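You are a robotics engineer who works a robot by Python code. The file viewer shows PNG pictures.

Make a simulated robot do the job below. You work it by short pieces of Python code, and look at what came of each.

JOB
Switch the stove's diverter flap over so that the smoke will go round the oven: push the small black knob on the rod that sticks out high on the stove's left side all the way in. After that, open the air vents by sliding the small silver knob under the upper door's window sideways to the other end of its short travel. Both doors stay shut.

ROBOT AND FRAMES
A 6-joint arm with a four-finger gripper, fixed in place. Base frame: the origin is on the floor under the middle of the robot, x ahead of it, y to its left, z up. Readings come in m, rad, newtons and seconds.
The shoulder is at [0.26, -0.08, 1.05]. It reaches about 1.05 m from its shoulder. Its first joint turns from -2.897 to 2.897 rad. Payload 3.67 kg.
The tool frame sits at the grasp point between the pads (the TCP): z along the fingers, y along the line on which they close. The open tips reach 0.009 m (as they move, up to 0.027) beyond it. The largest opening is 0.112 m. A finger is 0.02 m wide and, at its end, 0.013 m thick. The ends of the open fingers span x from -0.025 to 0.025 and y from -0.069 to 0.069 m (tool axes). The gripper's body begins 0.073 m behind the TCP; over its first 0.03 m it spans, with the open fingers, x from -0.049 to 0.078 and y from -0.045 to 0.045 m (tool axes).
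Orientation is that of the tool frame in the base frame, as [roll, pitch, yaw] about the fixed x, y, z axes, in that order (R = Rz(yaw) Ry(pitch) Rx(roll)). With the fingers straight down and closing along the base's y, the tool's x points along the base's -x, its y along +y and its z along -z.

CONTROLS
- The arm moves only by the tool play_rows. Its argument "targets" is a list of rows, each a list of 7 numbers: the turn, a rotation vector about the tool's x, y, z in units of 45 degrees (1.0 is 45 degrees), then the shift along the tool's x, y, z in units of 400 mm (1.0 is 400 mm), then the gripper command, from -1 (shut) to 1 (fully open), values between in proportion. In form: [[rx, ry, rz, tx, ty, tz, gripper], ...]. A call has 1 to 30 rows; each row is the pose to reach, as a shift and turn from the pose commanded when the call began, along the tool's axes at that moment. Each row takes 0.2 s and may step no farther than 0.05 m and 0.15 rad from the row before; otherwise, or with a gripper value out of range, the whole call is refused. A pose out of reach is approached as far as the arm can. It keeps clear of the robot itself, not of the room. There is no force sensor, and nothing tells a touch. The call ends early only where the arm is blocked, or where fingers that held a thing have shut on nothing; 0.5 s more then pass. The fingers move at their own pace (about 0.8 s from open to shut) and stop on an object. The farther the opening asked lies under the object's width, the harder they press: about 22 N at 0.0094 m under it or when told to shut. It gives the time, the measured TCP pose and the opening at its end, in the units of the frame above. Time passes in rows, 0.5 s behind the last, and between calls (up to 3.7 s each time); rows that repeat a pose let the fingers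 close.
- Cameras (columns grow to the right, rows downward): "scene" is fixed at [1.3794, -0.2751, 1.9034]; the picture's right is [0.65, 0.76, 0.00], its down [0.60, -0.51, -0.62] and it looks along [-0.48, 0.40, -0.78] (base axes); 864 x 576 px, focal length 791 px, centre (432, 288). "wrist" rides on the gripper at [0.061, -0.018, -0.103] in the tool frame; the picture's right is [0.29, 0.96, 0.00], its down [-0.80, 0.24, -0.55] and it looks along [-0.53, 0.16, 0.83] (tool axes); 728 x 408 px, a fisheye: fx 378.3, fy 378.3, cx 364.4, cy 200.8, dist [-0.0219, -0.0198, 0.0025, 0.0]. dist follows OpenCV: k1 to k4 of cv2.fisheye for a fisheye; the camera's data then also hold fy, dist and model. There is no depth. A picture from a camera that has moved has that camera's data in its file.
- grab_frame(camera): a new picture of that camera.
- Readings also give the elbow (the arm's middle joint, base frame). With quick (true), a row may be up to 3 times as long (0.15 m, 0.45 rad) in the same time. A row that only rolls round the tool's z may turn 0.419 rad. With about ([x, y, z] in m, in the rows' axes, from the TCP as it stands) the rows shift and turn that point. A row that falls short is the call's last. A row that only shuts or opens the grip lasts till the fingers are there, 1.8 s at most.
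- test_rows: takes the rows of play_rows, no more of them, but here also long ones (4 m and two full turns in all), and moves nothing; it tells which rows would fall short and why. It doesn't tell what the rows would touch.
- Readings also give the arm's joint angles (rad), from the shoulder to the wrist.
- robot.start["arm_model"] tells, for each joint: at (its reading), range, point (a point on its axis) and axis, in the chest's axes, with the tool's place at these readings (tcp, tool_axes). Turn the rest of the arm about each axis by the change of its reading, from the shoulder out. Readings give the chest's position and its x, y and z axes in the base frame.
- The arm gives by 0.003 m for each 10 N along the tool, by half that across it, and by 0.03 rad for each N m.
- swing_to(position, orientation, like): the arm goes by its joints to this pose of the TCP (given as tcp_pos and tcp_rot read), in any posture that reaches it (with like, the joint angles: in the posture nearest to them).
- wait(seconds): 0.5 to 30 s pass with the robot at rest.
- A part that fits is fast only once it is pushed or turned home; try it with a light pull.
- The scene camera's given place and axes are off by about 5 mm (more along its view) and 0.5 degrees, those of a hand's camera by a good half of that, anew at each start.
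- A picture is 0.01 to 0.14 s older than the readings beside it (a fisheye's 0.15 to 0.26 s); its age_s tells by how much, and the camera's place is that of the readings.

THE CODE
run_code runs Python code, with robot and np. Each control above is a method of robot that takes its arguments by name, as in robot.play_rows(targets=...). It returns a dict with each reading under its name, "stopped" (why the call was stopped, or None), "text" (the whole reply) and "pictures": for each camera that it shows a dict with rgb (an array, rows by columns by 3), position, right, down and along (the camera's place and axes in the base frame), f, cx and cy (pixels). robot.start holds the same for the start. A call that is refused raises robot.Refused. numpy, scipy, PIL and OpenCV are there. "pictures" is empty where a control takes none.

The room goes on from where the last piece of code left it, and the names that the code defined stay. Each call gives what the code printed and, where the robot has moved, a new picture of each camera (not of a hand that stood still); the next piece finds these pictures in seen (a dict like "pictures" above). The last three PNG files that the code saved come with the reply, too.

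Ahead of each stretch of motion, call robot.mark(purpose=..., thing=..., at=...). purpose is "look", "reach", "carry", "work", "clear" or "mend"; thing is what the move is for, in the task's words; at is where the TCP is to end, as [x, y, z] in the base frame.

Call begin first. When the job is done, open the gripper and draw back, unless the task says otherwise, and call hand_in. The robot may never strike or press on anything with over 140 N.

Request:
begin()

```text
The code runs in /workdir/runs/start0.
clock: 0.0
tcp_pos: [0.5382, -0.0696, 1.1018]
tcp_rot: [3.139, -0.003, -3.142]
finger_gap: 0.1119
joint angles: [-0.291, -0.3, 0.0, 2.32, 0.003, 1.122, 0.29]
elbow: [0.1776, -0.1059, 1.4673]
chest position: [0.2614, -0.0007, 1.0493]
chest axes: [[1.0, 0.0, -0.0012], [0.0, 1.0, 0.0004], [0.0012, -0.0004, 1.0]]
at 0 s; pictures: scene, wrist
```

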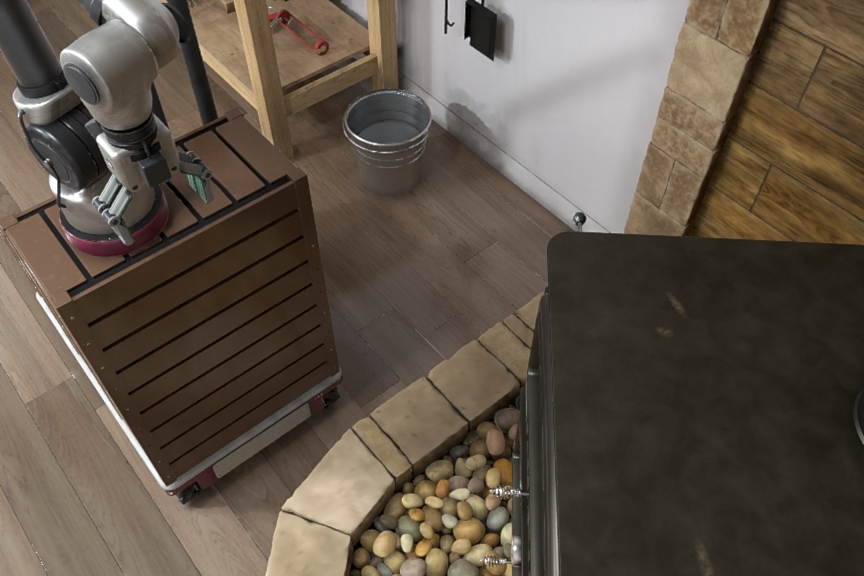

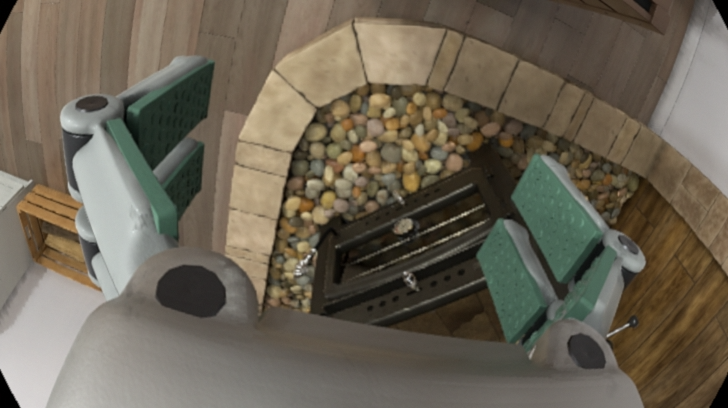

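```python
import numpy as np, cv2
from PIL import Image
S=robot.start
for k,v in S.items():
    if k!='pictures': print(k,v)
for c,p in S['pictures'].items():
    print(c,{k:v for k,v in p.items() if k!='rgb'})
def save(p,name,box=None,s=2):
    im=Image.fromarray(p['rgb'] if isinstance(p,dict) else p)
    if box: im=im.crop(box)
    im=im.resize((int(im.width*s),int(im.height*s)),Image.BICUBIC); im.save(name)
save(S['pictures']['scene'],'a.png',(440,160,864,576),2.5)
save(S['pictures']['wrist'],'b.png',None,2)
save(S['pictures']['wrist'],'c.png',(280,130,680,380),3.5)
```

```text
stopped None
text clock: 0.0
tcp_pos: [0.5382, -0.0696, 1.1018]
tcp_rot: [3.139, -0.003, -3.142]
finger_gap: 0.1119
joint angles: [-0.291, -0.3, 0.0, 2.32, 0.003, 1.122, 0.29]
elbow: [0.1776, -0.1059, 1.4673]
chest position: [0.2614, -0.0007, 1.0493]
chest axes: [[1.0, 0.0, -0.0012], [0.0, 1.0, 0.0004], [0.0012, -0.0004, 1.0]]
clock 0.0
tcp_pos [0.5382, -0.0696, 1.1018]
tcp_rot [3.139, -0.003, -3.142]
finger_gap 0.1119
joint angles [-0.291, -0.3, 0.0, 2.32, 0.003, 1.122, 0.29]
elbow [0.1776, -0.1059, 1.4673]
chest position [0.2614, -0.0007, 1.0493]
chest axes [[1.0, 0.0, -0.0012], [0.0, 1.0, 0.0004], [0.0012, -0.0004, 1.0]]
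arm_model {'at': [-0.2906, -0.29932, 0.0, 2.31989, 0.00279, 1.1226, 0.28955], 'range': [[-2.86234, 2.86234], [-1.46608, 2.05949], [0.0, 0.0], [0.03491, 2.56563], [-2.86234, 2.86234], [-2.00713, 2.00713], [-3.00197, 3.00197]], 'point': [[-0.001, -0.0797, -0.1489], [-0.0012, -0.0796, 0.0011], [-0.0373, -0.0903, 0.1226], [-0.0848, -0.1043, 0.418], [0.0357, -0.0683, 0.4019], [0.2761, -0.0685, 0.2908], [0.276, -0.0683, 0.2208]], 'axis': [[0.0012, -0.0004, -1.0], [-0.2866, 0.958, -0.0007], [0.0, 0.0, 0.0], [-0.2866, 0.958, -0.0007], [0.8633, 0.258, -0.4337], [-0.2855, 0.9584, 0.0018], [-0.0009, 0.0016, -1.0]], 'slides': [False, False, False, False, False, False, False], 'tcp': [0.2759, -0.0681, 0.0543], 'tool_axes': [[-1.0, 0.0, 0.0009], [0.0, 1.0, 0.0016], [-0.0009, 0.0016, -1.0]]}
scene {'position': array([ 1.3794, -0.2751,  1.9034]), 'right': array([0.6472, 0.7623, 0.    ]), 'down': array([ 0.596 , -0.506 , -0.6235]), 'along': array([-0.4753,  0.4036, -0.7818]), 'f': 791.3, 'cx': 432.0, 'cy': 288.0, 'age_s': 0.024}
wrist {'position': array([ 0.4783, -0.0873,  1.2059]), 'right': array([-0.2871,  0.9579,  0.0026]), 'down': array([0.7995, 0.2381, 0.5515]), 'along': array([ 0.5278,  0.1604, -0.8341]), 'f': 378.3, 'cx': 364.4, 'cy': 200.8, 'fy': 378.3, 'dist': array([-0.0219, -0.0198,  0.0025,  0.    ]), 'model': 'fisheye', 'age_s': 0.244}
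at 0 s; pictures: a.png, b.png, c.png
```

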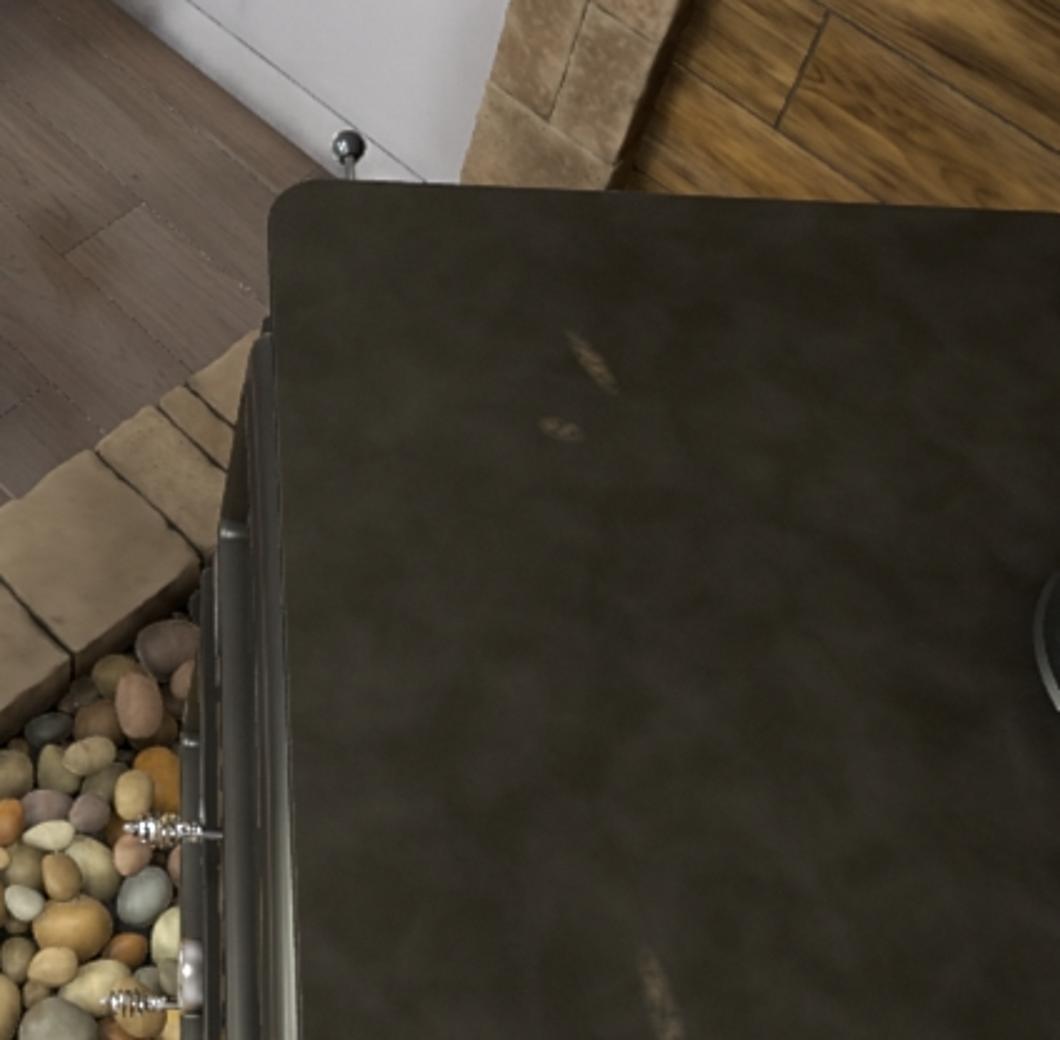

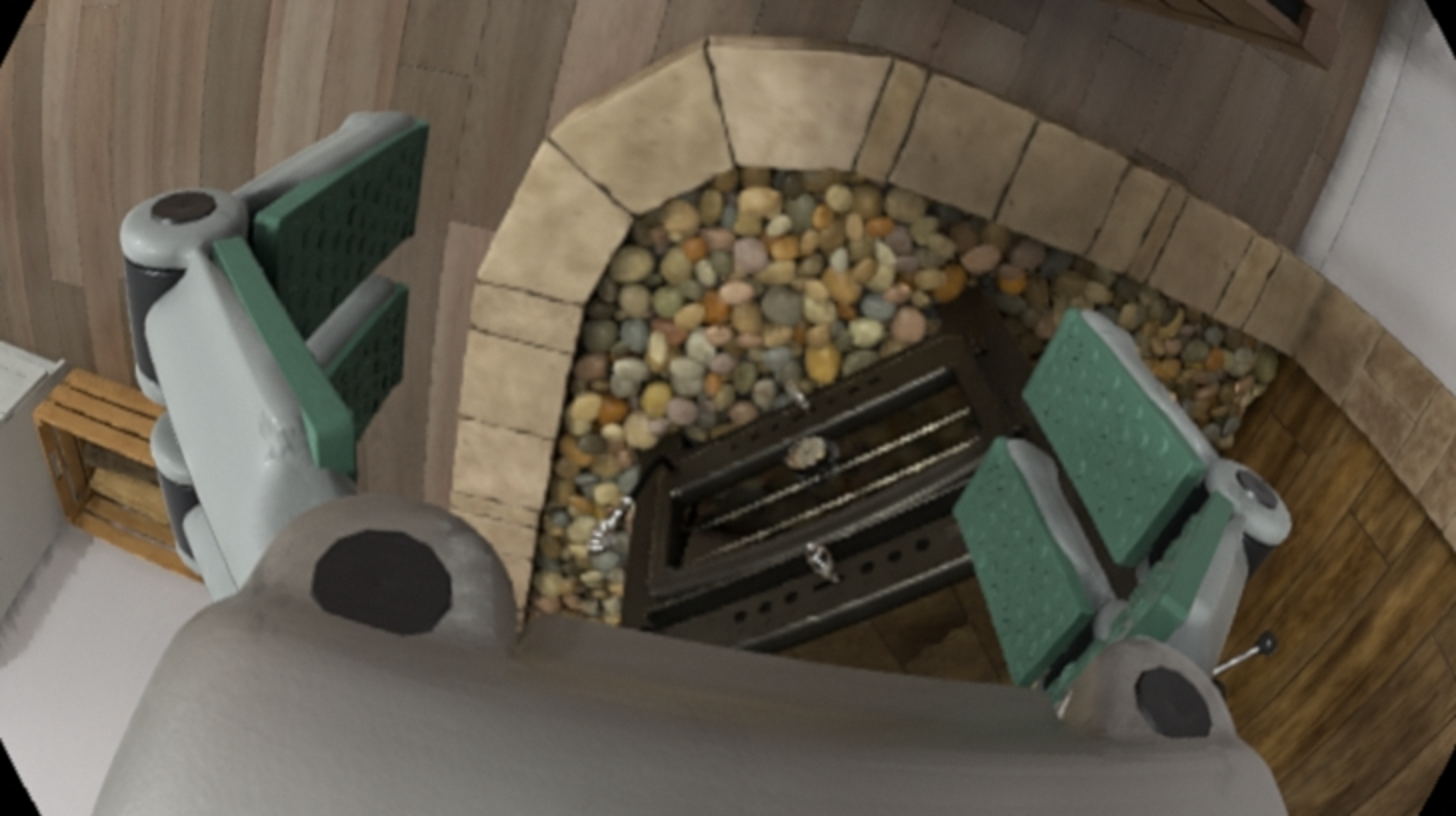

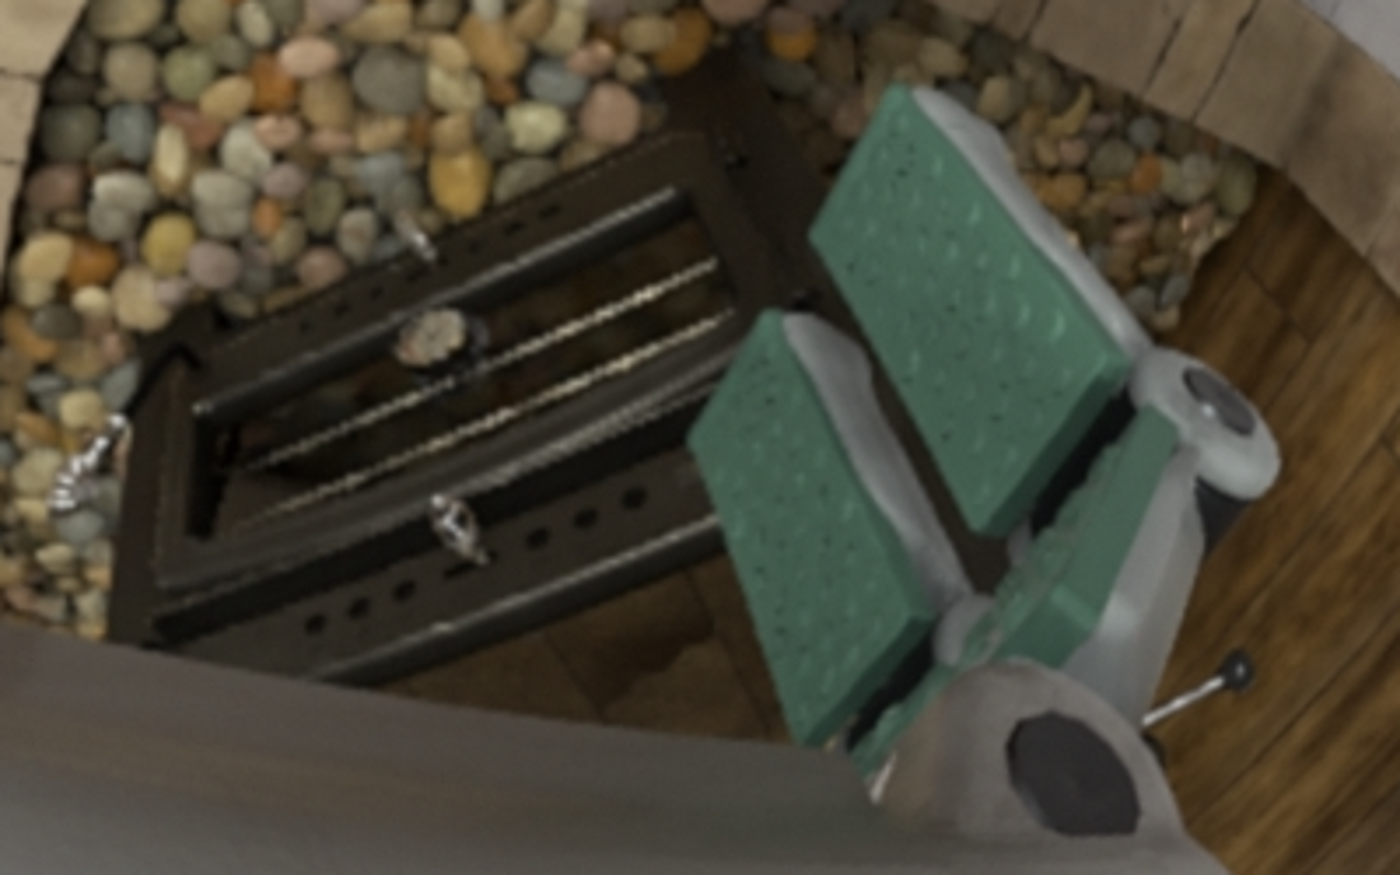

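```python
from scipy.spatial.transform import Rotation as Rot
def ray(p,u,v):
    if p.get('model')=='fisheye':
        K=np.array([[p['f'],0,p['cx']],[0,p['fy'],p['cy']],[0,0,1.]])
        x=(u-p['cx'])/p['f']; y=(v-p['cy'])/p['fy']; td=np.hypot(x,y); k=p['dist']; t=td
        for _ in range(30):
            f=t*(1+k[0]*t**2+k[1]*t**4+k[2]*t**6+k[3]*t**8)-td
            df=1+3*k[0]*t**2+5*k[1]*t**4+7*k[2]*t**6+9*k[3]*t**8
            t-=f/df
        d=np.array([np.sin(t)*x/td,np.sin(t)*y/td,np.cos(t)])
    else:
        d=np.array([(u-p['cx'])/p['f'],(v-p['cy'])/p['f'],1.])
    d=d[0]*np.array(p['right'])+d[1]*np.array(p['down'])+d[2]*np.array(p['along'])
    return np.array(p['position']),d/np.linalg.norm(d)
def proj(p,X):
    d=np.array(X)-p['position']; c=np.array([d@p['right'],d@p['down'],d@p['along']])
    if p.get('model')=='fisheye':
        r=np.hypot(c[0],c[1]); t=np.arctan2(r,c[2]); k=p['dist']
        td=t*(1+k[0]*t**2+k[1]*t**4+k[2]*t**6+k[3]*t**8)
        return np.array([p['cx']+p['f']*td*c[0]/r,p['cy']+p['fy']*td*c[1]/r])
    return np.array([p['cx']+p['f']*c[0]/c[2],p['cy']+p['f']*c[1]/c[2]])
def tri(*rays):
    A=np.zeros((3,3));b=np.zeros(3)
    for o,d in rays:
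        M=np.eye(3)-np.outer(d,d);A+=M;b+=M@o
    X=np.linalg.solve(A,b)
    return X,[float(np.linalg.norm(np.cross(X-o,d))) for o,d in rays]
def onz(r,z):
    o,d=r; return o+d*(z-o[2])/d[2]
np.set_printoptions(precision=4,suppress=True)
sc0=S['pictures']['scene'];w0=S['pictures']['wrist']
print('black',tri(ray(sc0,578.9,218.1),ray(w0,633.1,321.1)))
print('silver tip',tri(ray(sc0,490,491.3),ray(w0,404.8,272.5)))
print('silver base',tri(ray(sc0,528.5,493.7),ray(w0,417.7,289.7)))
print('lower tip',tri(ray(sc0,481.5,560),ray(w0,394.5,191)))
for z in (1.0,1.1,1.2):
    a=onz(ray(sc0,547.5,260),z);b=onz(ray(sc0,560,575),z);c=onz(ray(sc0,580,232),z);d=onz(ray(sc0,863,244),z)
    print(z,a,b,c,d,np.degrees(np.arctan2(*(a-b)[[1,0]])),np.degrees(np.arctan2(*(d-c)[[1,0]])))
save(sc0,'a.png',(550,195,610,255),14)
save(sc0,'b.png',(470,460,570,576),9)
save(w0,'c.png',(370,250,470,320),12)
```

```text
black (array([0.806 , 0.5543, 0.875 ]), [0.00461403387558965, 0.0046140338755896225])
silver tip (array([1.0054, 0.169 , 0.6181]), [0.005129674608530067, 0.005129674608530049])
silver base (array([1.0511, 0.2178, 0.6165]), [0.004517742456328968, 0.004517742456328972])
lower tip (array([1.0058, 0.1697, 0.2834]), [0.005998534718566071, 0.00599853471856609])
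1.0 [0.9015 0.3584 1.    ] [1.241  0.0327 1.    ] [0.8939 0.4376 1.    ] [1.1909 0.749  1.    ] 136.18437638833345 46.35634633808179
1.1 [0.9544 0.2883 1.1   ] [ 1.2563 -0.0014  1.1   ] [0.9476 0.3587 1.1   ] [1.2117 0.6356 1.1   ] 136.18437638833345 46.35634633808181
1.2 [1.0073 0.2182 1.2   ] [ 1.2716 -0.0355  1.2   ] [1.0014 0.2798 1.2   ] [1.2326 0.5223 1.2   ] 136.18437638833342 46.3563463380818
at 0 s; pictures: a.png, b.png, c.png
```

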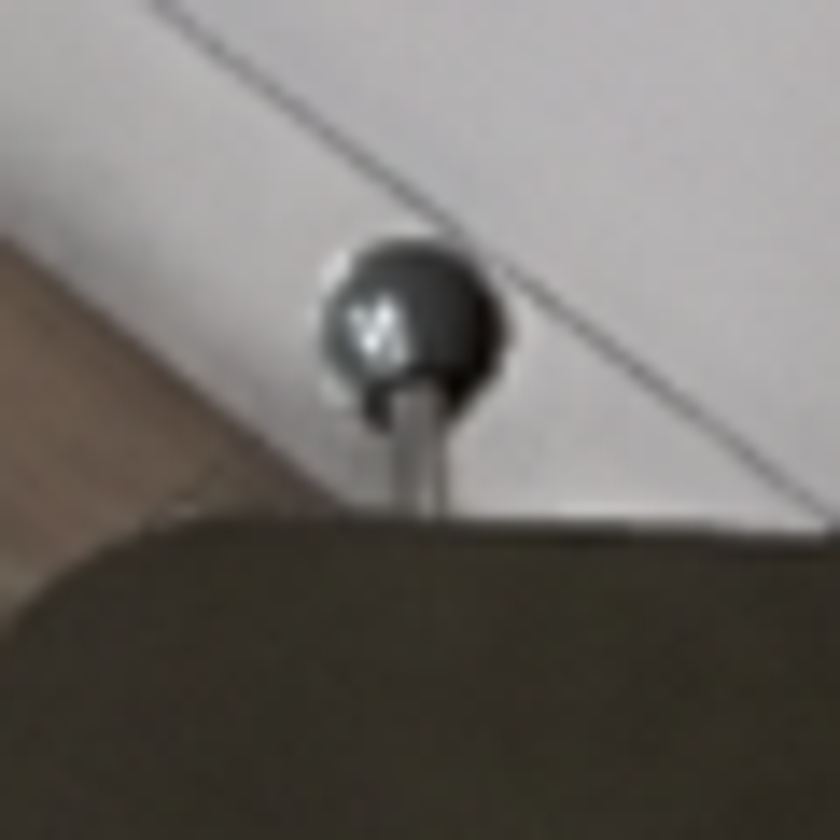

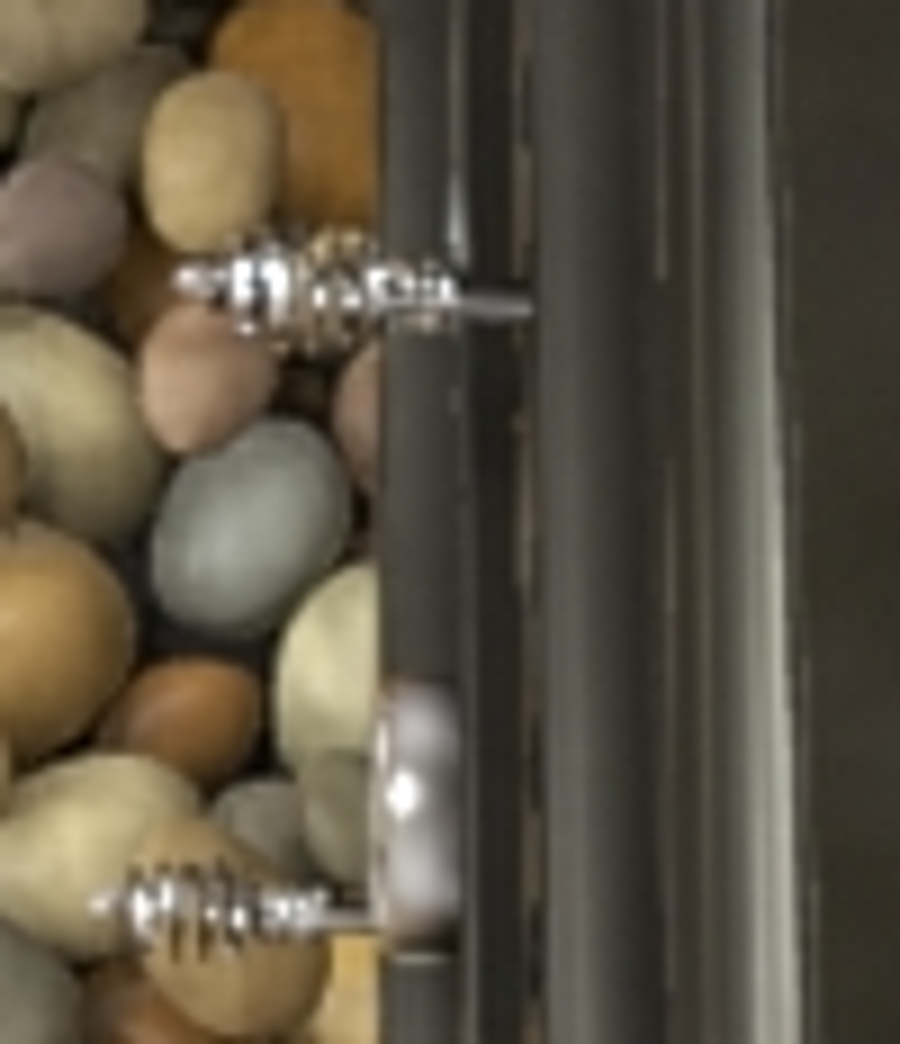

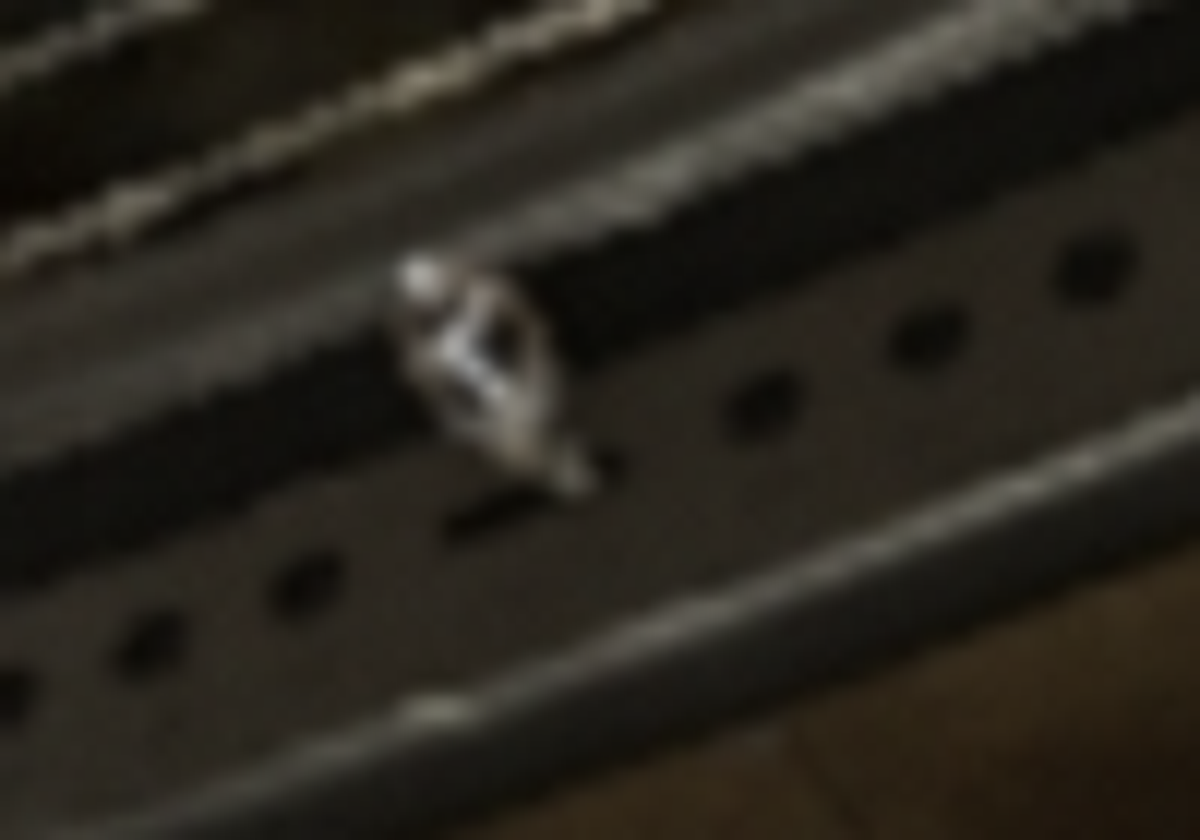

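```python
from scipy.optimize import least_squares
from scipy.spatial.transform import Slerp
ang=np.radians(46.3)
N=np.array([np.cos(ang),np.sin(ang),0]);L=np.array([-np.sin(ang),np.cos(ang),0]);Z=np.array([0,0,1.])
B=np.stack([N,L,Z],1)
st=lambda X:B.T@np.array(X)
wd=lambda n,l,z:B@np.array([n,l,z])
am=S['arm_model'];CP=np.array(S['chest position']);CA=np.array(S['chest axes']).T
q0=np.array(am['at']);PT=np.array(am['point']);AX=np.array(am['axis']);RG=np.array(am['range'])
def fk(q,pts=False):
    R=np.eye(3);t=np.zeros(3);P=[]
    for i in range(7):
        P.append(CP+CA@(R@PT[i]+t))
        if i==2: continue
        Ri=Rot.from_rotvec(AX[i]/np.linalg.norm(AX[i])*(q[i]-q0[i])).as_matrix()
        t=R@(PT[i]-Ri@PT[i])+t;R=R@Ri
    p=CP+CA@(R@np.array(am['tcp'])+t);Rt=CA@R@np.array(am['tool_axes']).T
    return (p,Rt,P) if pts else (p,Rt)
idx=[0,1,3,4,5,6]
def ik(p,R,qs):
    def f(x):
        q=np.zeros(7);q[idx]=x;a,b=fk(q)
        return np.r_[a-p,0.3*Rot.from_matrix(b@R.T).as_rotvec(),1e-4*(x-np.array(qs)[idx])]
    r=least_squares(f,np.clip(np.array(qs)[idx],RG[idx,0]+1e-4,RG[idx,1]-1e-4),bounds=(RG[idx,0],RG[idx,1]))
    q=np.zeros(7);q[idx]=r.x;return q,np.linalg.norm(r.fun[:6])
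def ori(az,pitch,roll=0):
    a=np.radians(az);p=np.radians(pitch)
    z=np.array([np.cos(a)*np.cos(p),np.sin(a)*np.cos(p),-np.sin(p)]);y=np.array([-np.sin(a),np.cos(a),0]);x=np.cross(y,z)
    return np.stack([x,y,z],1)@Rot.from_euler('z',roll,degrees=True).as_matrix()
print(fk(q0))
print('wall',onz(ray(sc0,445,130),0),onz(ray(sc0,565,227),0),'bucket',onz(ray(sc0,388,180),0))
K=np.array([0.806,0.5543,0.875]);print(st(K))
# rod visible end in wrist
o,d=ray(w0,607,336.5); n0=st(K)[0]; print('rod',st(o+d*(n0-o@N)/(d@N)))
o,d=ray(w0,633.1,321.1); print('ball',st(o+d*(n0-o@N)/(d@N)))
for az in (0,-10,-15,-20,-25,-30):
  for pit in (10,20,30):
    R=ori(az,pit); out=[]
    for dl in (0.04,-0.12):
        p=K+L*dl-R[:,2]*0.025
        q,e=ik(p,R,[-1.1,1.2,0,1,-1.2,1.2,0]); out.append((q.round(2),round(e,4)))
    print(az,pit,out)
```

```text
(array([ 0.5374, -0.0688,  1.1032]), array([[-1.    ,  0.    , -0.0021],
       [-0.    ,  1.    ,  0.002 ],
       [ 0.0021,  0.002 , -1.    ]]))
wall [-0.3108  1.2225  0.    ] [0.3094 1.2055 0.    ] bucket [-0.2397  0.9004  0.    ]
[ 0.9576 -0.1998  0.875 ]
rod [ 0.9576 -0.2656  0.8737]
ball [ 0.9576 -0.2028  0.8714]
0 10 [(array([-1.18,  1.2 ,  0.  ,  1.34, -1.8 ,  1.2 ,  2.54]), np.float64(0.0)), (array([-0.92,  1.11,  0.  ,  1.53, -2.08,  1.12,  2.7 ]), np.float64(0.0))]
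0 20 [(array([-1.17,  1.13,  0.  ,  1.36, -1.66,  1.06,  2.44]), np.float64(0.0)), (array([-0.92,  1.04,  0.  ,  1.54, -1.95,  0.94,  2.59]), np.float64(0.0))]
0 30 [(array([-1.17,  1.08,  0.  ,  1.34, -1.48,  0.93,  2.28]), np.float64(0.0)), (array([-0.92,  1.  ,  0.  ,  1.52, -1.76,  0.78,  2.42]), np.float64(0.0))]
-10 10 [(array([-1.21,  1.3 ,  0.  ,  1.09, -1.59,  1.32,  2.38]), np.float64(0.0)), (array([-0.98,  1.19,  0.  ,  1.36, -1.82,  1.2 ,  2.56]), np.float64(0.0))]
-10 20 [(array([-1.21,  1.23,  0.  ,  1.12, -1.44,  1.2 ,  2.3 ]), np.float64(0.0)), (array([-0.98,  1.12,  0.  ,  1.38, -1.69,  1.04,  2.45]), np.float64(0.0))]
-10 30 [(array([-1.2 ,  1.18,  0.  ,  1.11, -1.27,  1.1 ,  2.16]), np.float64(0.0)), (array([-0.97,  1.07,  0.  ,  1.36, -1.5 ,  0.91,  2.29]), np.float64(0.0))]
-15 10 [(array([-1.23,  1.38,  0.  ,  0.92, -1.5 ,  1.39,  2.29]), np.float64(0.0)), (array([-1.  ,  1.23,  0.  ,  1.26, -1.71,  1.25,  2.48]), np.float64(0.0))]
-15 20 [(array([-1.22,  1.31,  0.  ,  0.96, -1.35,  1.29,  2.22]), np.float64(0.0)), (array([-1.  ,  1.16,  0.  ,  1.27, -1.57,  1.11,  2.38]), np.float64(0.0))]
-15 30 [(array([-1.21,  1.25,  0.  ,  0.95, -1.18,  1.2 ,  2.1 ]), np.float64(0.0)), (array([-0.99,  1.12,  0.  ,  1.26, -1.39,  0.99,  2.23]), np.float64(0.0))]
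-20 10 [(array([-1.23,  1.51,  0.  ,  0.65, -1.42,  1.48,  2.15]), np.float64(0.0)), (array([-1.02,  1.29,  0.  ,  1.13, -1.6 ,  1.31,  2.4 ]), np.float64(0.0))]
-20 20 [(array([-1.23,  1.41,  0.  ,  0.72, -1.27,  1.39,  2.11]), np.float64(0.0)), (array([-1.02,  1.22,  0.  ,  1.15, -1.46,  1.18,  2.31]), np.float64(0.0))]
-20 30 [(array([-1.22,  1.35,  0.  ,  0.74, -1.11,  1.32,  2.03]), np.float64(0.0)), (array([-1.01,  1.17,  0.  ,  1.14, -1.29,  1.08,  2.18]), np.float64(0.0))]
-25 10 [(array([-1.24,  1.63,  0.  ,  0.37, -1.38,  1.56,  2.02]), np.float64(0.0116)), (array([-1.03,  1.36,  0.  ,  0.96, -1.51,  1.38,  2.31]), np.float64(0.0))]
-25 20 [(array([-1.23,  1.58,  0.  ,  0.37, -1.21,  1.52,  1.96]), np.float64(0.0068)), (array([-1.03,  1.29,  0.  ,  0.99, -1.37,  1.27,  2.23]), np.float64(0.0))]
-25 30 [(array([-1.22,  1.53,  0.  ,  0.35, -1.05,  1.48,  1.89]), np.float64(0.0041)), (array([-1.02,  1.24,  0.  ,  0.99, -1.2 ,  1.18,  2.12]), np.float64(0.0))]
-30 10 [(array([-1.24,  1.63,  0.  ,  0.37, -1.35,  1.61,  2.03]), np.float64(0.029)), (array([-1.04,  1.47,  0.  ,  0.72, -1.43,  1.46,  2.19]), np.float64(0.0))]
-30 20 [(array([-1.23,  1.58,  0.  ,  0.36, -1.19,  1.56,  1.98]), np.float64(0.0236)), (array([-1.04,  1.39,  0.  ,  0.79, -1.28,  1.37,  2.14]), np.float64(0.0))]
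-30 30 [(array([-1.22,  1.53,  0.  ,  0.35, -1.03,  1.52,  1.93]), np.float64(0.0196)), (array([-1.03,  1.32,  0.  ,  0.8 , -1.12,  1.29,  2.05]), np.float64(0.0))]
at 0 s; pictures: none, as the robot has not moved
```

```python
for roll in (-90,90):
  for az,pit in ((-15,0),(-15,10),(-18,5),(-18,10),(-12,10)):
    R=ori(az,pit,roll); out=[]
    for dl in (0.04,-0.12):
        p=K+L*dl-R[:,2]*0.025
        q,e=ik(p,R,[-1.1,1.2,0,1,-1.2,1.2,0]); out.append((q.round(2),round(float(e),4)))
    print(roll,az,pit,R[:,0],out)
print()
G=wd(0.835,-0.61,0.617)
for az in (0,20,46.3):
  for pit in (0,15,30,45,60):
    R=ori(az,pit,0)
    print(az,pit,[ (q.round(2),round(float(e),4)) for q,e in (ik(G-R[:,2]*0.015,R,s) for s in ([-.2,1.2,0,1,1.2,1,-1],[-.2,1.2,0,1,-1.2,-1,1]))])
```

```text
-90 -15 0 [-0.2588 -0.9659 -0.    ] [(array([-1.22,  1.48,  0.  ,  0.84, -1.63,  1.5 ,  0.75]), 0.0), (array([-1.  ,  1.32,  0.  ,  1.2 , -1.83,  1.39,  0.97]), 0.0)]
-90 -15 10 [-0.2588 -0.9659 -0.    ] [(array([-1.23,  1.38,  0.  ,  0.92, -1.5 ,  1.39,  0.72]), 0.0), (array([-1.  ,  1.23,  0.  ,  1.26, -1.71,  1.25,  0.91]), 0.0)]
-90 -18 5 [-0.309  -0.9511 -0.    ] [(array([-1.23,  1.5 ,  0.  ,  0.73, -1.52,  1.49,  0.65]), 0.0), (array([-1.01,  1.31,  0.  ,  1.16, -1.71,  1.35,  0.9 ]), 0.0)]
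-90 -18 10 [-0.309  -0.9511 -0.    ] [(array([-1.23,  1.45,  0.  ,  0.78, -1.45,  1.44,  0.64]), 0.0), (array([-1.01,  1.27,  0.  ,  1.18, -1.64,  1.28,  0.87]), 0.0)]
-90 -12 10 [-0.2079 -0.9781 -0.    ] [(array([-1.22,  1.33,  0.  ,  1.03, -1.55,  1.35,  0.78]), 0.0), (array([-0.99,  1.2 ,  0.  ,  1.32, -1.78,  1.22,  0.96]), 0.0)]
90 -15 0 [ 0.2588  0.9659 -0.    ] [(array([-1.22,  1.48,  0.  ,  0.84, -1.63,  1.5 , -2.4 ]), 0.0), (array([-1.  ,  1.32,  0.  ,  1.2 , -1.83,  1.39, -2.17]), 0.0)]
90 -15 10 [ 0.2588  0.9659 -0.    ] [(array([-1.23,  1.38,  0.  ,  0.92, -1.5 ,  1.39, -2.43]), 0.0), (array([-1.  ,  1.23,  0.  ,  1.26, -1.71,  1.25, -2.23]), 0.0)]
90 -18 5 [ 0.309   0.9511 -0.    ] [(array([-1.23,  1.5 ,  0.  ,  0.73, -1.52,  1.49, -2.49]), 0.0), (array([-1.01,  1.31,  0.  ,  1.16, -1.71,  1.35, -2.24]), 0.0)]
90 -18 10 [ 0.309   0.9511 -0.    ] [(array([-1.23,  1.45,  0.  ,  0.78, -1.45,  1.44, -2.5 ]), 0.0), (array([-1.01,  1.27,  0.  ,  1.18, -1.64,  1.28, -2.28]), 0.0)]
90 -12 10 [ 0.2079  0.9781 -0.    ] [(array([-1.22,  1.33,  0.  ,  1.03, -1.55,  1.35, -2.37]), 0.0), (array([-0.99,  1.2 ,  0.  ,  1.32, -1.78,  1.22, -2.18]), 0.0)]

0 0 [(array([-0.58,  1.69,  0.  ,  1.04,  0.62, -1.23, -0.23]), 0.0), (array([-0.58,  1.69,  0.  ,  1.04,  0.62, -1.23, -0.23]), 0.0)]
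0 15 [(array([-0.56,  1.53,  0.  ,  1.19,  0.68, -0.97, -0.27]), 0.0), (array([-0.56,  1.53,  0.  ,  1.19,  0.68, -0.97, -0.27]), 0.0)]
0 30 [(array([-0.53,  1.42,  0.  ,  1.22,  0.82, -0.64, -0.42]), 0.0), (array([-0.53,  1.42,  0.  ,  1.22,  0.82, -0.64, -0.42]), 0.0)]
0 45 [(array([-0.44,  1.35,  0.  ,  1.12,  1.39, -0.31, -1.06]), 0.0), (array([-0.44,  1.35,  0.  ,  1.12,  1.39, -0.31, -1.06]), 0.0)]
0 60 [(array([-0.31,  1.34,  0.  ,  1.05,  2.59, -0.29, -2.34]), 0.0), (array([-0.38,  1.31,  0.  ,  1.37, -1.73,  0.19,  2.06]), 0.0)]
20 0 [(array([-0.16,  1.67,  0.  ,  1.16,  2.86,  1.27, -3.  ]), 0.03), (array([-0.45,  1.66,  0.  ,  1.22,  0.11, -1.31, -0.03]), 0.0)]
20 15 [(array([-0.17,  1.51,  0.  ,  1.32,  2.86,  1.  , -3.  ]), 0.0231), (array([-0.45,  1.51,  0.  ,  1.37,  0.11, -1.05, -0.03]), 0.0)]
20 30 [(array([-0.19,  1.39,  0.  ,  1.37,  2.86,  0.68, -3.  ]), 0.0123), (array([-0.45,  1.39,  0.  ,  1.41,  0.13, -0.71, -0.05]), 0.0)]
20 45 [(array([-0.22,  1.33,  0.  ,  1.31,  2.82,  0.29, -2.92]), 0.0), (array([-0.44,  1.33,  0.  ,  1.33,  0.21, -0.3 , -0.14]), 0.0)]
20 60 [(array([-0.42,  1.31,  0.  ,  1.27, -0.4 ,  0.05,  0.46]), 0.0055), (array([-0.42,  1.31,  0.  ,  1.27, -0.4 ,  0.05,  0.46]), 0.0055)]
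46.3 0 [(array([-0.06,  1.71,  0.  ,  0.92,  2.32,  1.21, -2.78]), 0.0), (array([-0.23,  1.69,  0.  ,  1.2 , -0.59, -1.36,  0.14]), 0.0)]
46.3 15 [(array([-0.08,  1.55,  0.  ,  1.08,  2.23,  0.96, -2.73]), 0.0), (array([-0.24,  1.53,  0.  ,  1.37, -0.62, -1.11,  0.15]), 0.0)]
46.3 30 [(array([-0.12,  1.44,  0.  ,  1.12,  2.04,  0.67, -2.54]), 0.0), (array([-0.26,  1.41,  0.  ,  1.44, -0.68, -0.81,  0.21]), 0.0)]
46.3 45 [(array([-0.21,  1.37,  0.  ,  1.06,  1.51,  0.41, -1.95]), 0.0), (array([-0.28,  1.34,  0.  ,  1.42, -0.87, -0.49,  0.41]), 0.0)]
46.3 60 [(array([-0.33,  1.36,  0.  ,  0.99,  0.64,  0.39, -1.03]), 0.0), (array([-0.24,  1.32,  0.  ,  1.34, -1.69, -0.27,  1.19]), 0.0)]
at 0 s; pictures: none, as the robot has not moved
```

```python
def pose(r): return np.array(r['tcp_pos']),Rot.from_euler('xyz',r['tcp_rot']).as_matrix()
cmd=pose(S)
def rows_for(path,base=None):
    p0,R0=base or cmd; rows=[];pp,Rp=p0,R0;ms=0;mr=0
    for p,R,g in path:
        rows.append([float(x) for x in np.r_[Rot.from_matrix(R0.T@R).as_rotvec()/(np.pi/4),R0.T@(p-p0)/0.4,g]])
        ms=max(ms,np.linalg.norm(p-pp));mr=max(mr,Rot.from_matrix(Rp.T@R).magnitude());pp,Rp=p,R
    print('rows',len(rows),'max step',round(ms,4),round(mr,4));return rows
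def play(path):
    global cmd,last
    r=robot.play_rows(targets=rows_for(path));cmd=(path[-1][0],path[-1][1]);last=r
    print(r['text']);p,R=pose(r);print('stopped',r['stopped'],'st',st(p),'err',st(p-cmd[0]),Rot.from_matrix(R@cmd[1].T).as_rotvec());return r
def ease(n,a=0.3):
    t=(np.arange(n)+0.5)/n;v=np.minimum(1,np.minimum(t,1-t)/a);s=np.cumsum(v);return s/s[-1]
R1=ori(-15,10,-90);P1=K+L*0.06-R1[:,2]*0.025
q1,e=ik(P1,R1,[-1.1,1.2,0,1,-1.2,1.2,0]);print(q1,e,P1,st(P1))
ss=ease(22,0.25);sl=Slerp([0,1],Rot.from_matrix([cmd[1],R1]))
C=wd(0.66,-0.18,1.0)
path=[((1-s)**2*cmd[0]+2*s*(1-s)*C+s*s*P1,sl(min(s,1)).as_matrix(),float(np.clip(1-2*(i-5)/8,-1,1))) for i,s in enumerate(ss)]
q=q0.copy()
for p,R,g in path:
    q,e=ik(p,R,q);print(st(p),q.round(2),round(e,4),g)
print(robot.test_rows(targets=rows_for(path))['text'])
```

```text
[-1.2504  1.4192  0.      0.8387 -1.4717  1.4156  0.6742] 3.721108910669344e-08 [0.7388 0.6021 0.8793] [ 0.9458 -0.1182  0.8793]
[ 0.3252 -0.4344  1.1007] [-0.31 -0.3   0.    2.33 -0.    1.11  0.31] 0.0 1.0
[ 0.3364 -0.426   1.0973] [-0.38 -0.29  0.    2.34 -0.03  1.09  0.37] 0.0 1.0
[ 0.3549 -0.4122  1.0917] [-0.48 -0.28  0.    2.36 -0.08  1.06  0.47] 0.0 1.0
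[ 0.3806 -0.3935  1.0838] [-0.62 -0.25  0.    2.37 -0.15  1.02  0.6 ] 0.0 1.0
[ 0.4135 -0.3702  1.0735] [-0.77 -0.19  0.    2.37 -0.24  0.98  0.75] 0.0 1.0
[ 0.4534 -0.3431  1.0608] [-0.91 -0.1   0.    2.35 -0.35  0.96  0.91] 0.0 1.0
[ 0.4928 -0.3174  1.048 ] [-1.01  0.01  0.    2.31 -0.46  0.95  1.03] 0.0 0.75
[ 0.5319 -0.2931  1.035 ] [-1.09  0.13  0.    2.25 -0.56  0.97  1.11] 0.0 0.5
[ 0.5706 -0.2703  1.0219] [-1.15  0.24  0.    2.18 -0.65  1.    1.17] 0.0 0.25
[ 0.6089 -0.2488  1.0087] [-1.19  0.36  0.    2.1  -0.73  1.04  1.2 ] 0.0 0.0
[ 0.6468 -0.2288  0.9953] [-1.22  0.47  0.    2.   -0.81  1.09  1.21] 0.0 -0.25
[ 0.6844 -0.2103  0.9818] [-1.25  0.58  0.    1.9  -0.88  1.14  1.2 ] 0.0 -0.5
[ 0.7215 -0.1931  0.9681] [-1.27  0.69  0.    1.79 -0.96  1.19  1.17] 0.0 -0.75
[ 0.7583 -0.1774  0.9543] [-1.28  0.79  0.    1.68 -1.03  1.24  1.13] 0.0 -1.0
[ 0.7947 -0.1631  0.9404] [-1.28  0.9   0.    1.56 -1.11  1.29  1.08] 0.0 -1.0
[ 0.8307 -0.1503  0.9263] [-1.28  1.01  0.    1.43 -1.19  1.34  1.02] 0.0 -1.0
[ 0.8663 -0.1388  0.9121] [-1.28  1.12  0.    1.28 -1.27  1.37  0.94] 0.0 -1.0
[ 0.8951 -0.1305  0.9004] [-1.27  1.22  0.    1.15 -1.35  1.4   0.86] 0.0 -1.0
[ 0.9174 -0.1248  0.8912] [-1.26  1.3   0.    1.03 -1.4   1.41  0.79] 0.0 -1.0
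[ 0.9332 -0.121   0.8846] [-1.26  1.36  0.    0.93 -1.44  1.41  0.73] 0.0 -1.0
[ 0.9426 -0.1188  0.8807] [-1.25  1.4   0.    0.86 -1.46  1.42  0.69] 0.0 -1.0
[ 0.9458 -0.1182  0.8793] [-1.25  1.42  0.    0.84 -1.47  1.42  0.67] 0.0 -1.0
rows 22 max step 0.0498 0.1111
every row is in reach
at 0 s; pictures: scene, wrist
```

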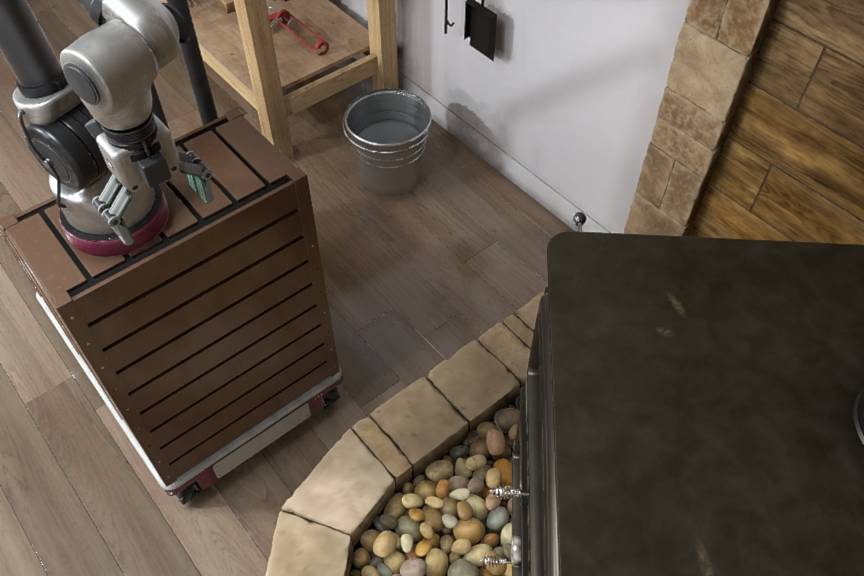

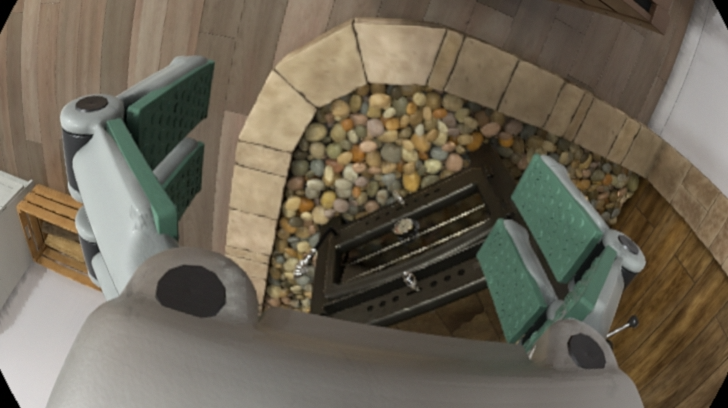

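```python
ss=ease(24,0.25)
path=[((1-s)**2*cmd[0]+2*s*(1-s)*C+s*s*P1,sl(min(s,1)).as_matrix(),float(np.clip(1-2*(i-5)/8,-1,1))) for i,s in enumerate(ss)]
robot.mark(purpose='reach',thing='small black knob on the rod',at=P1.tolist())
r=play(path)
```

```text
rows 24 max step 0.0454 0.1021
clock: 5.9
tcp_pos: [0.7386, 0.6051, 0.8822]
tcp_rot: [-1.748, 0.0, -1.833]
finger_gap: 0.0
joint angles: [-1.253, 1.405, 0.0, 0.857, -1.47, 1.415, 0.681]
elbow: [0.3931, 0.321, 1.0811]
joints allow a turn about the tool's z of: [2.269, -3.665]
chest position: [0.2602, 0.0017, 1.0494]
chest axes: [[1.0, 0.0, -0.0014], [0.0, 1.0, -0.0018], [0.0014, 0.0018, 1.0]]
stopped None st [ 0.9478 -0.1159  0.8822] err [0.002  0.0022 0.0029] [ 0.0007  0.0026 -0.0004]
at 6 s; pictures: scene, wrist
```

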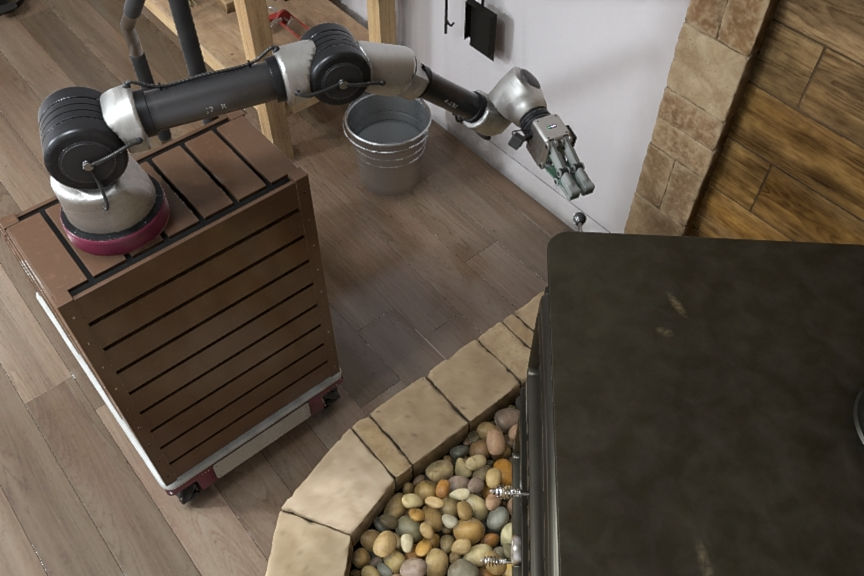

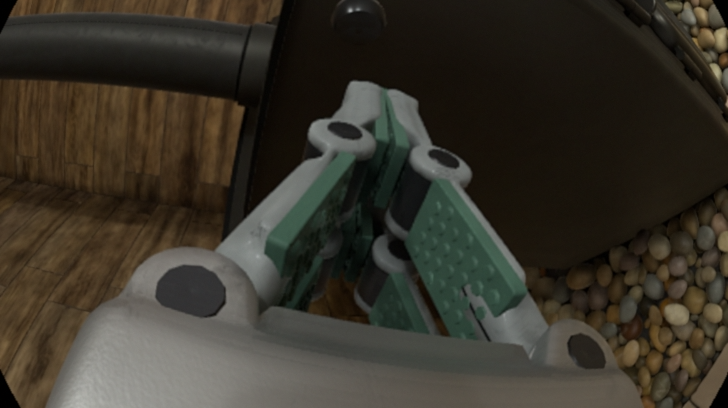

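```python
sc1=seen['scene'];w1=seen['wrist']
print({k:v for k,v in w1.items() if k!='rgb'})
g=robot.grab_frame(camera='wrist');print(g['text'])
def gam(p,gm=0.5): return (255*(p['rgb']/255.)**gm).astype(np.uint8)
save(gam(w1),'a.png',(300,0,450,130),8)
save(sc1,'b.png',(530,140,620,245),10)
save(gam(w1),'c.png',None,2)
print(proj(w1,K),proj(sc1,K))
p,R=pose(r)
for x in (-0.025,-0.015,0,0.015,0.025):
    for y in (-0.013,0):
        X=p+R@[x,y,0.027];print(x,y,proj(sc1,X),proj(w1,X))
```

```text
{'position': array([0.6276, 0.5699, 0.9177]), 'right': array([-0.2393, -0.2337, -0.9424]), 'down': array([-0.3606,  0.9225, -0.1372]), 'along': array([ 0.9015,  0.307 , -0.305 ]), 'f': 378.3, 'cx': 364.4, 'cy': 200.8, 'fy': 378.3, 'dist': array([-0.0219, -0.0198,  0.0025,  0.    ]), 'model': 'fisheye', 'age_s': 0.246}
taken
[366.9144  47.5004] [578.4237 220.5959]
-0.025 -0.013 [591.7583 187.3022] [313.5305 198.8484]
-0.025 0 [589.9835 191.5464] [343.8202 206.3089]
-0.015 -0.013 [587.0852 188.9528] [318.9364 178.7993]
-0.015 0 [585.3436 193.1918] [350.2482 186.69  ]
0 -0.013 [580.0432 191.4401] [327.9723 146.1638]
0 0 [578.3517 195.6715] [360.7968 154.7548]
0.015 -0.013 [572.9617 193.9413] [338.159  110.5963]
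0.015 0 [571.321  198.1648] [372.4176 119.9428]
0.025 -0.013 [568.2187 195.6166] [345.5807  85.4505]
0.025 0 [566.6122 199.8348] [380.7161  95.3195]
at 6 s; pictures: a.png, b.png, c.png
```

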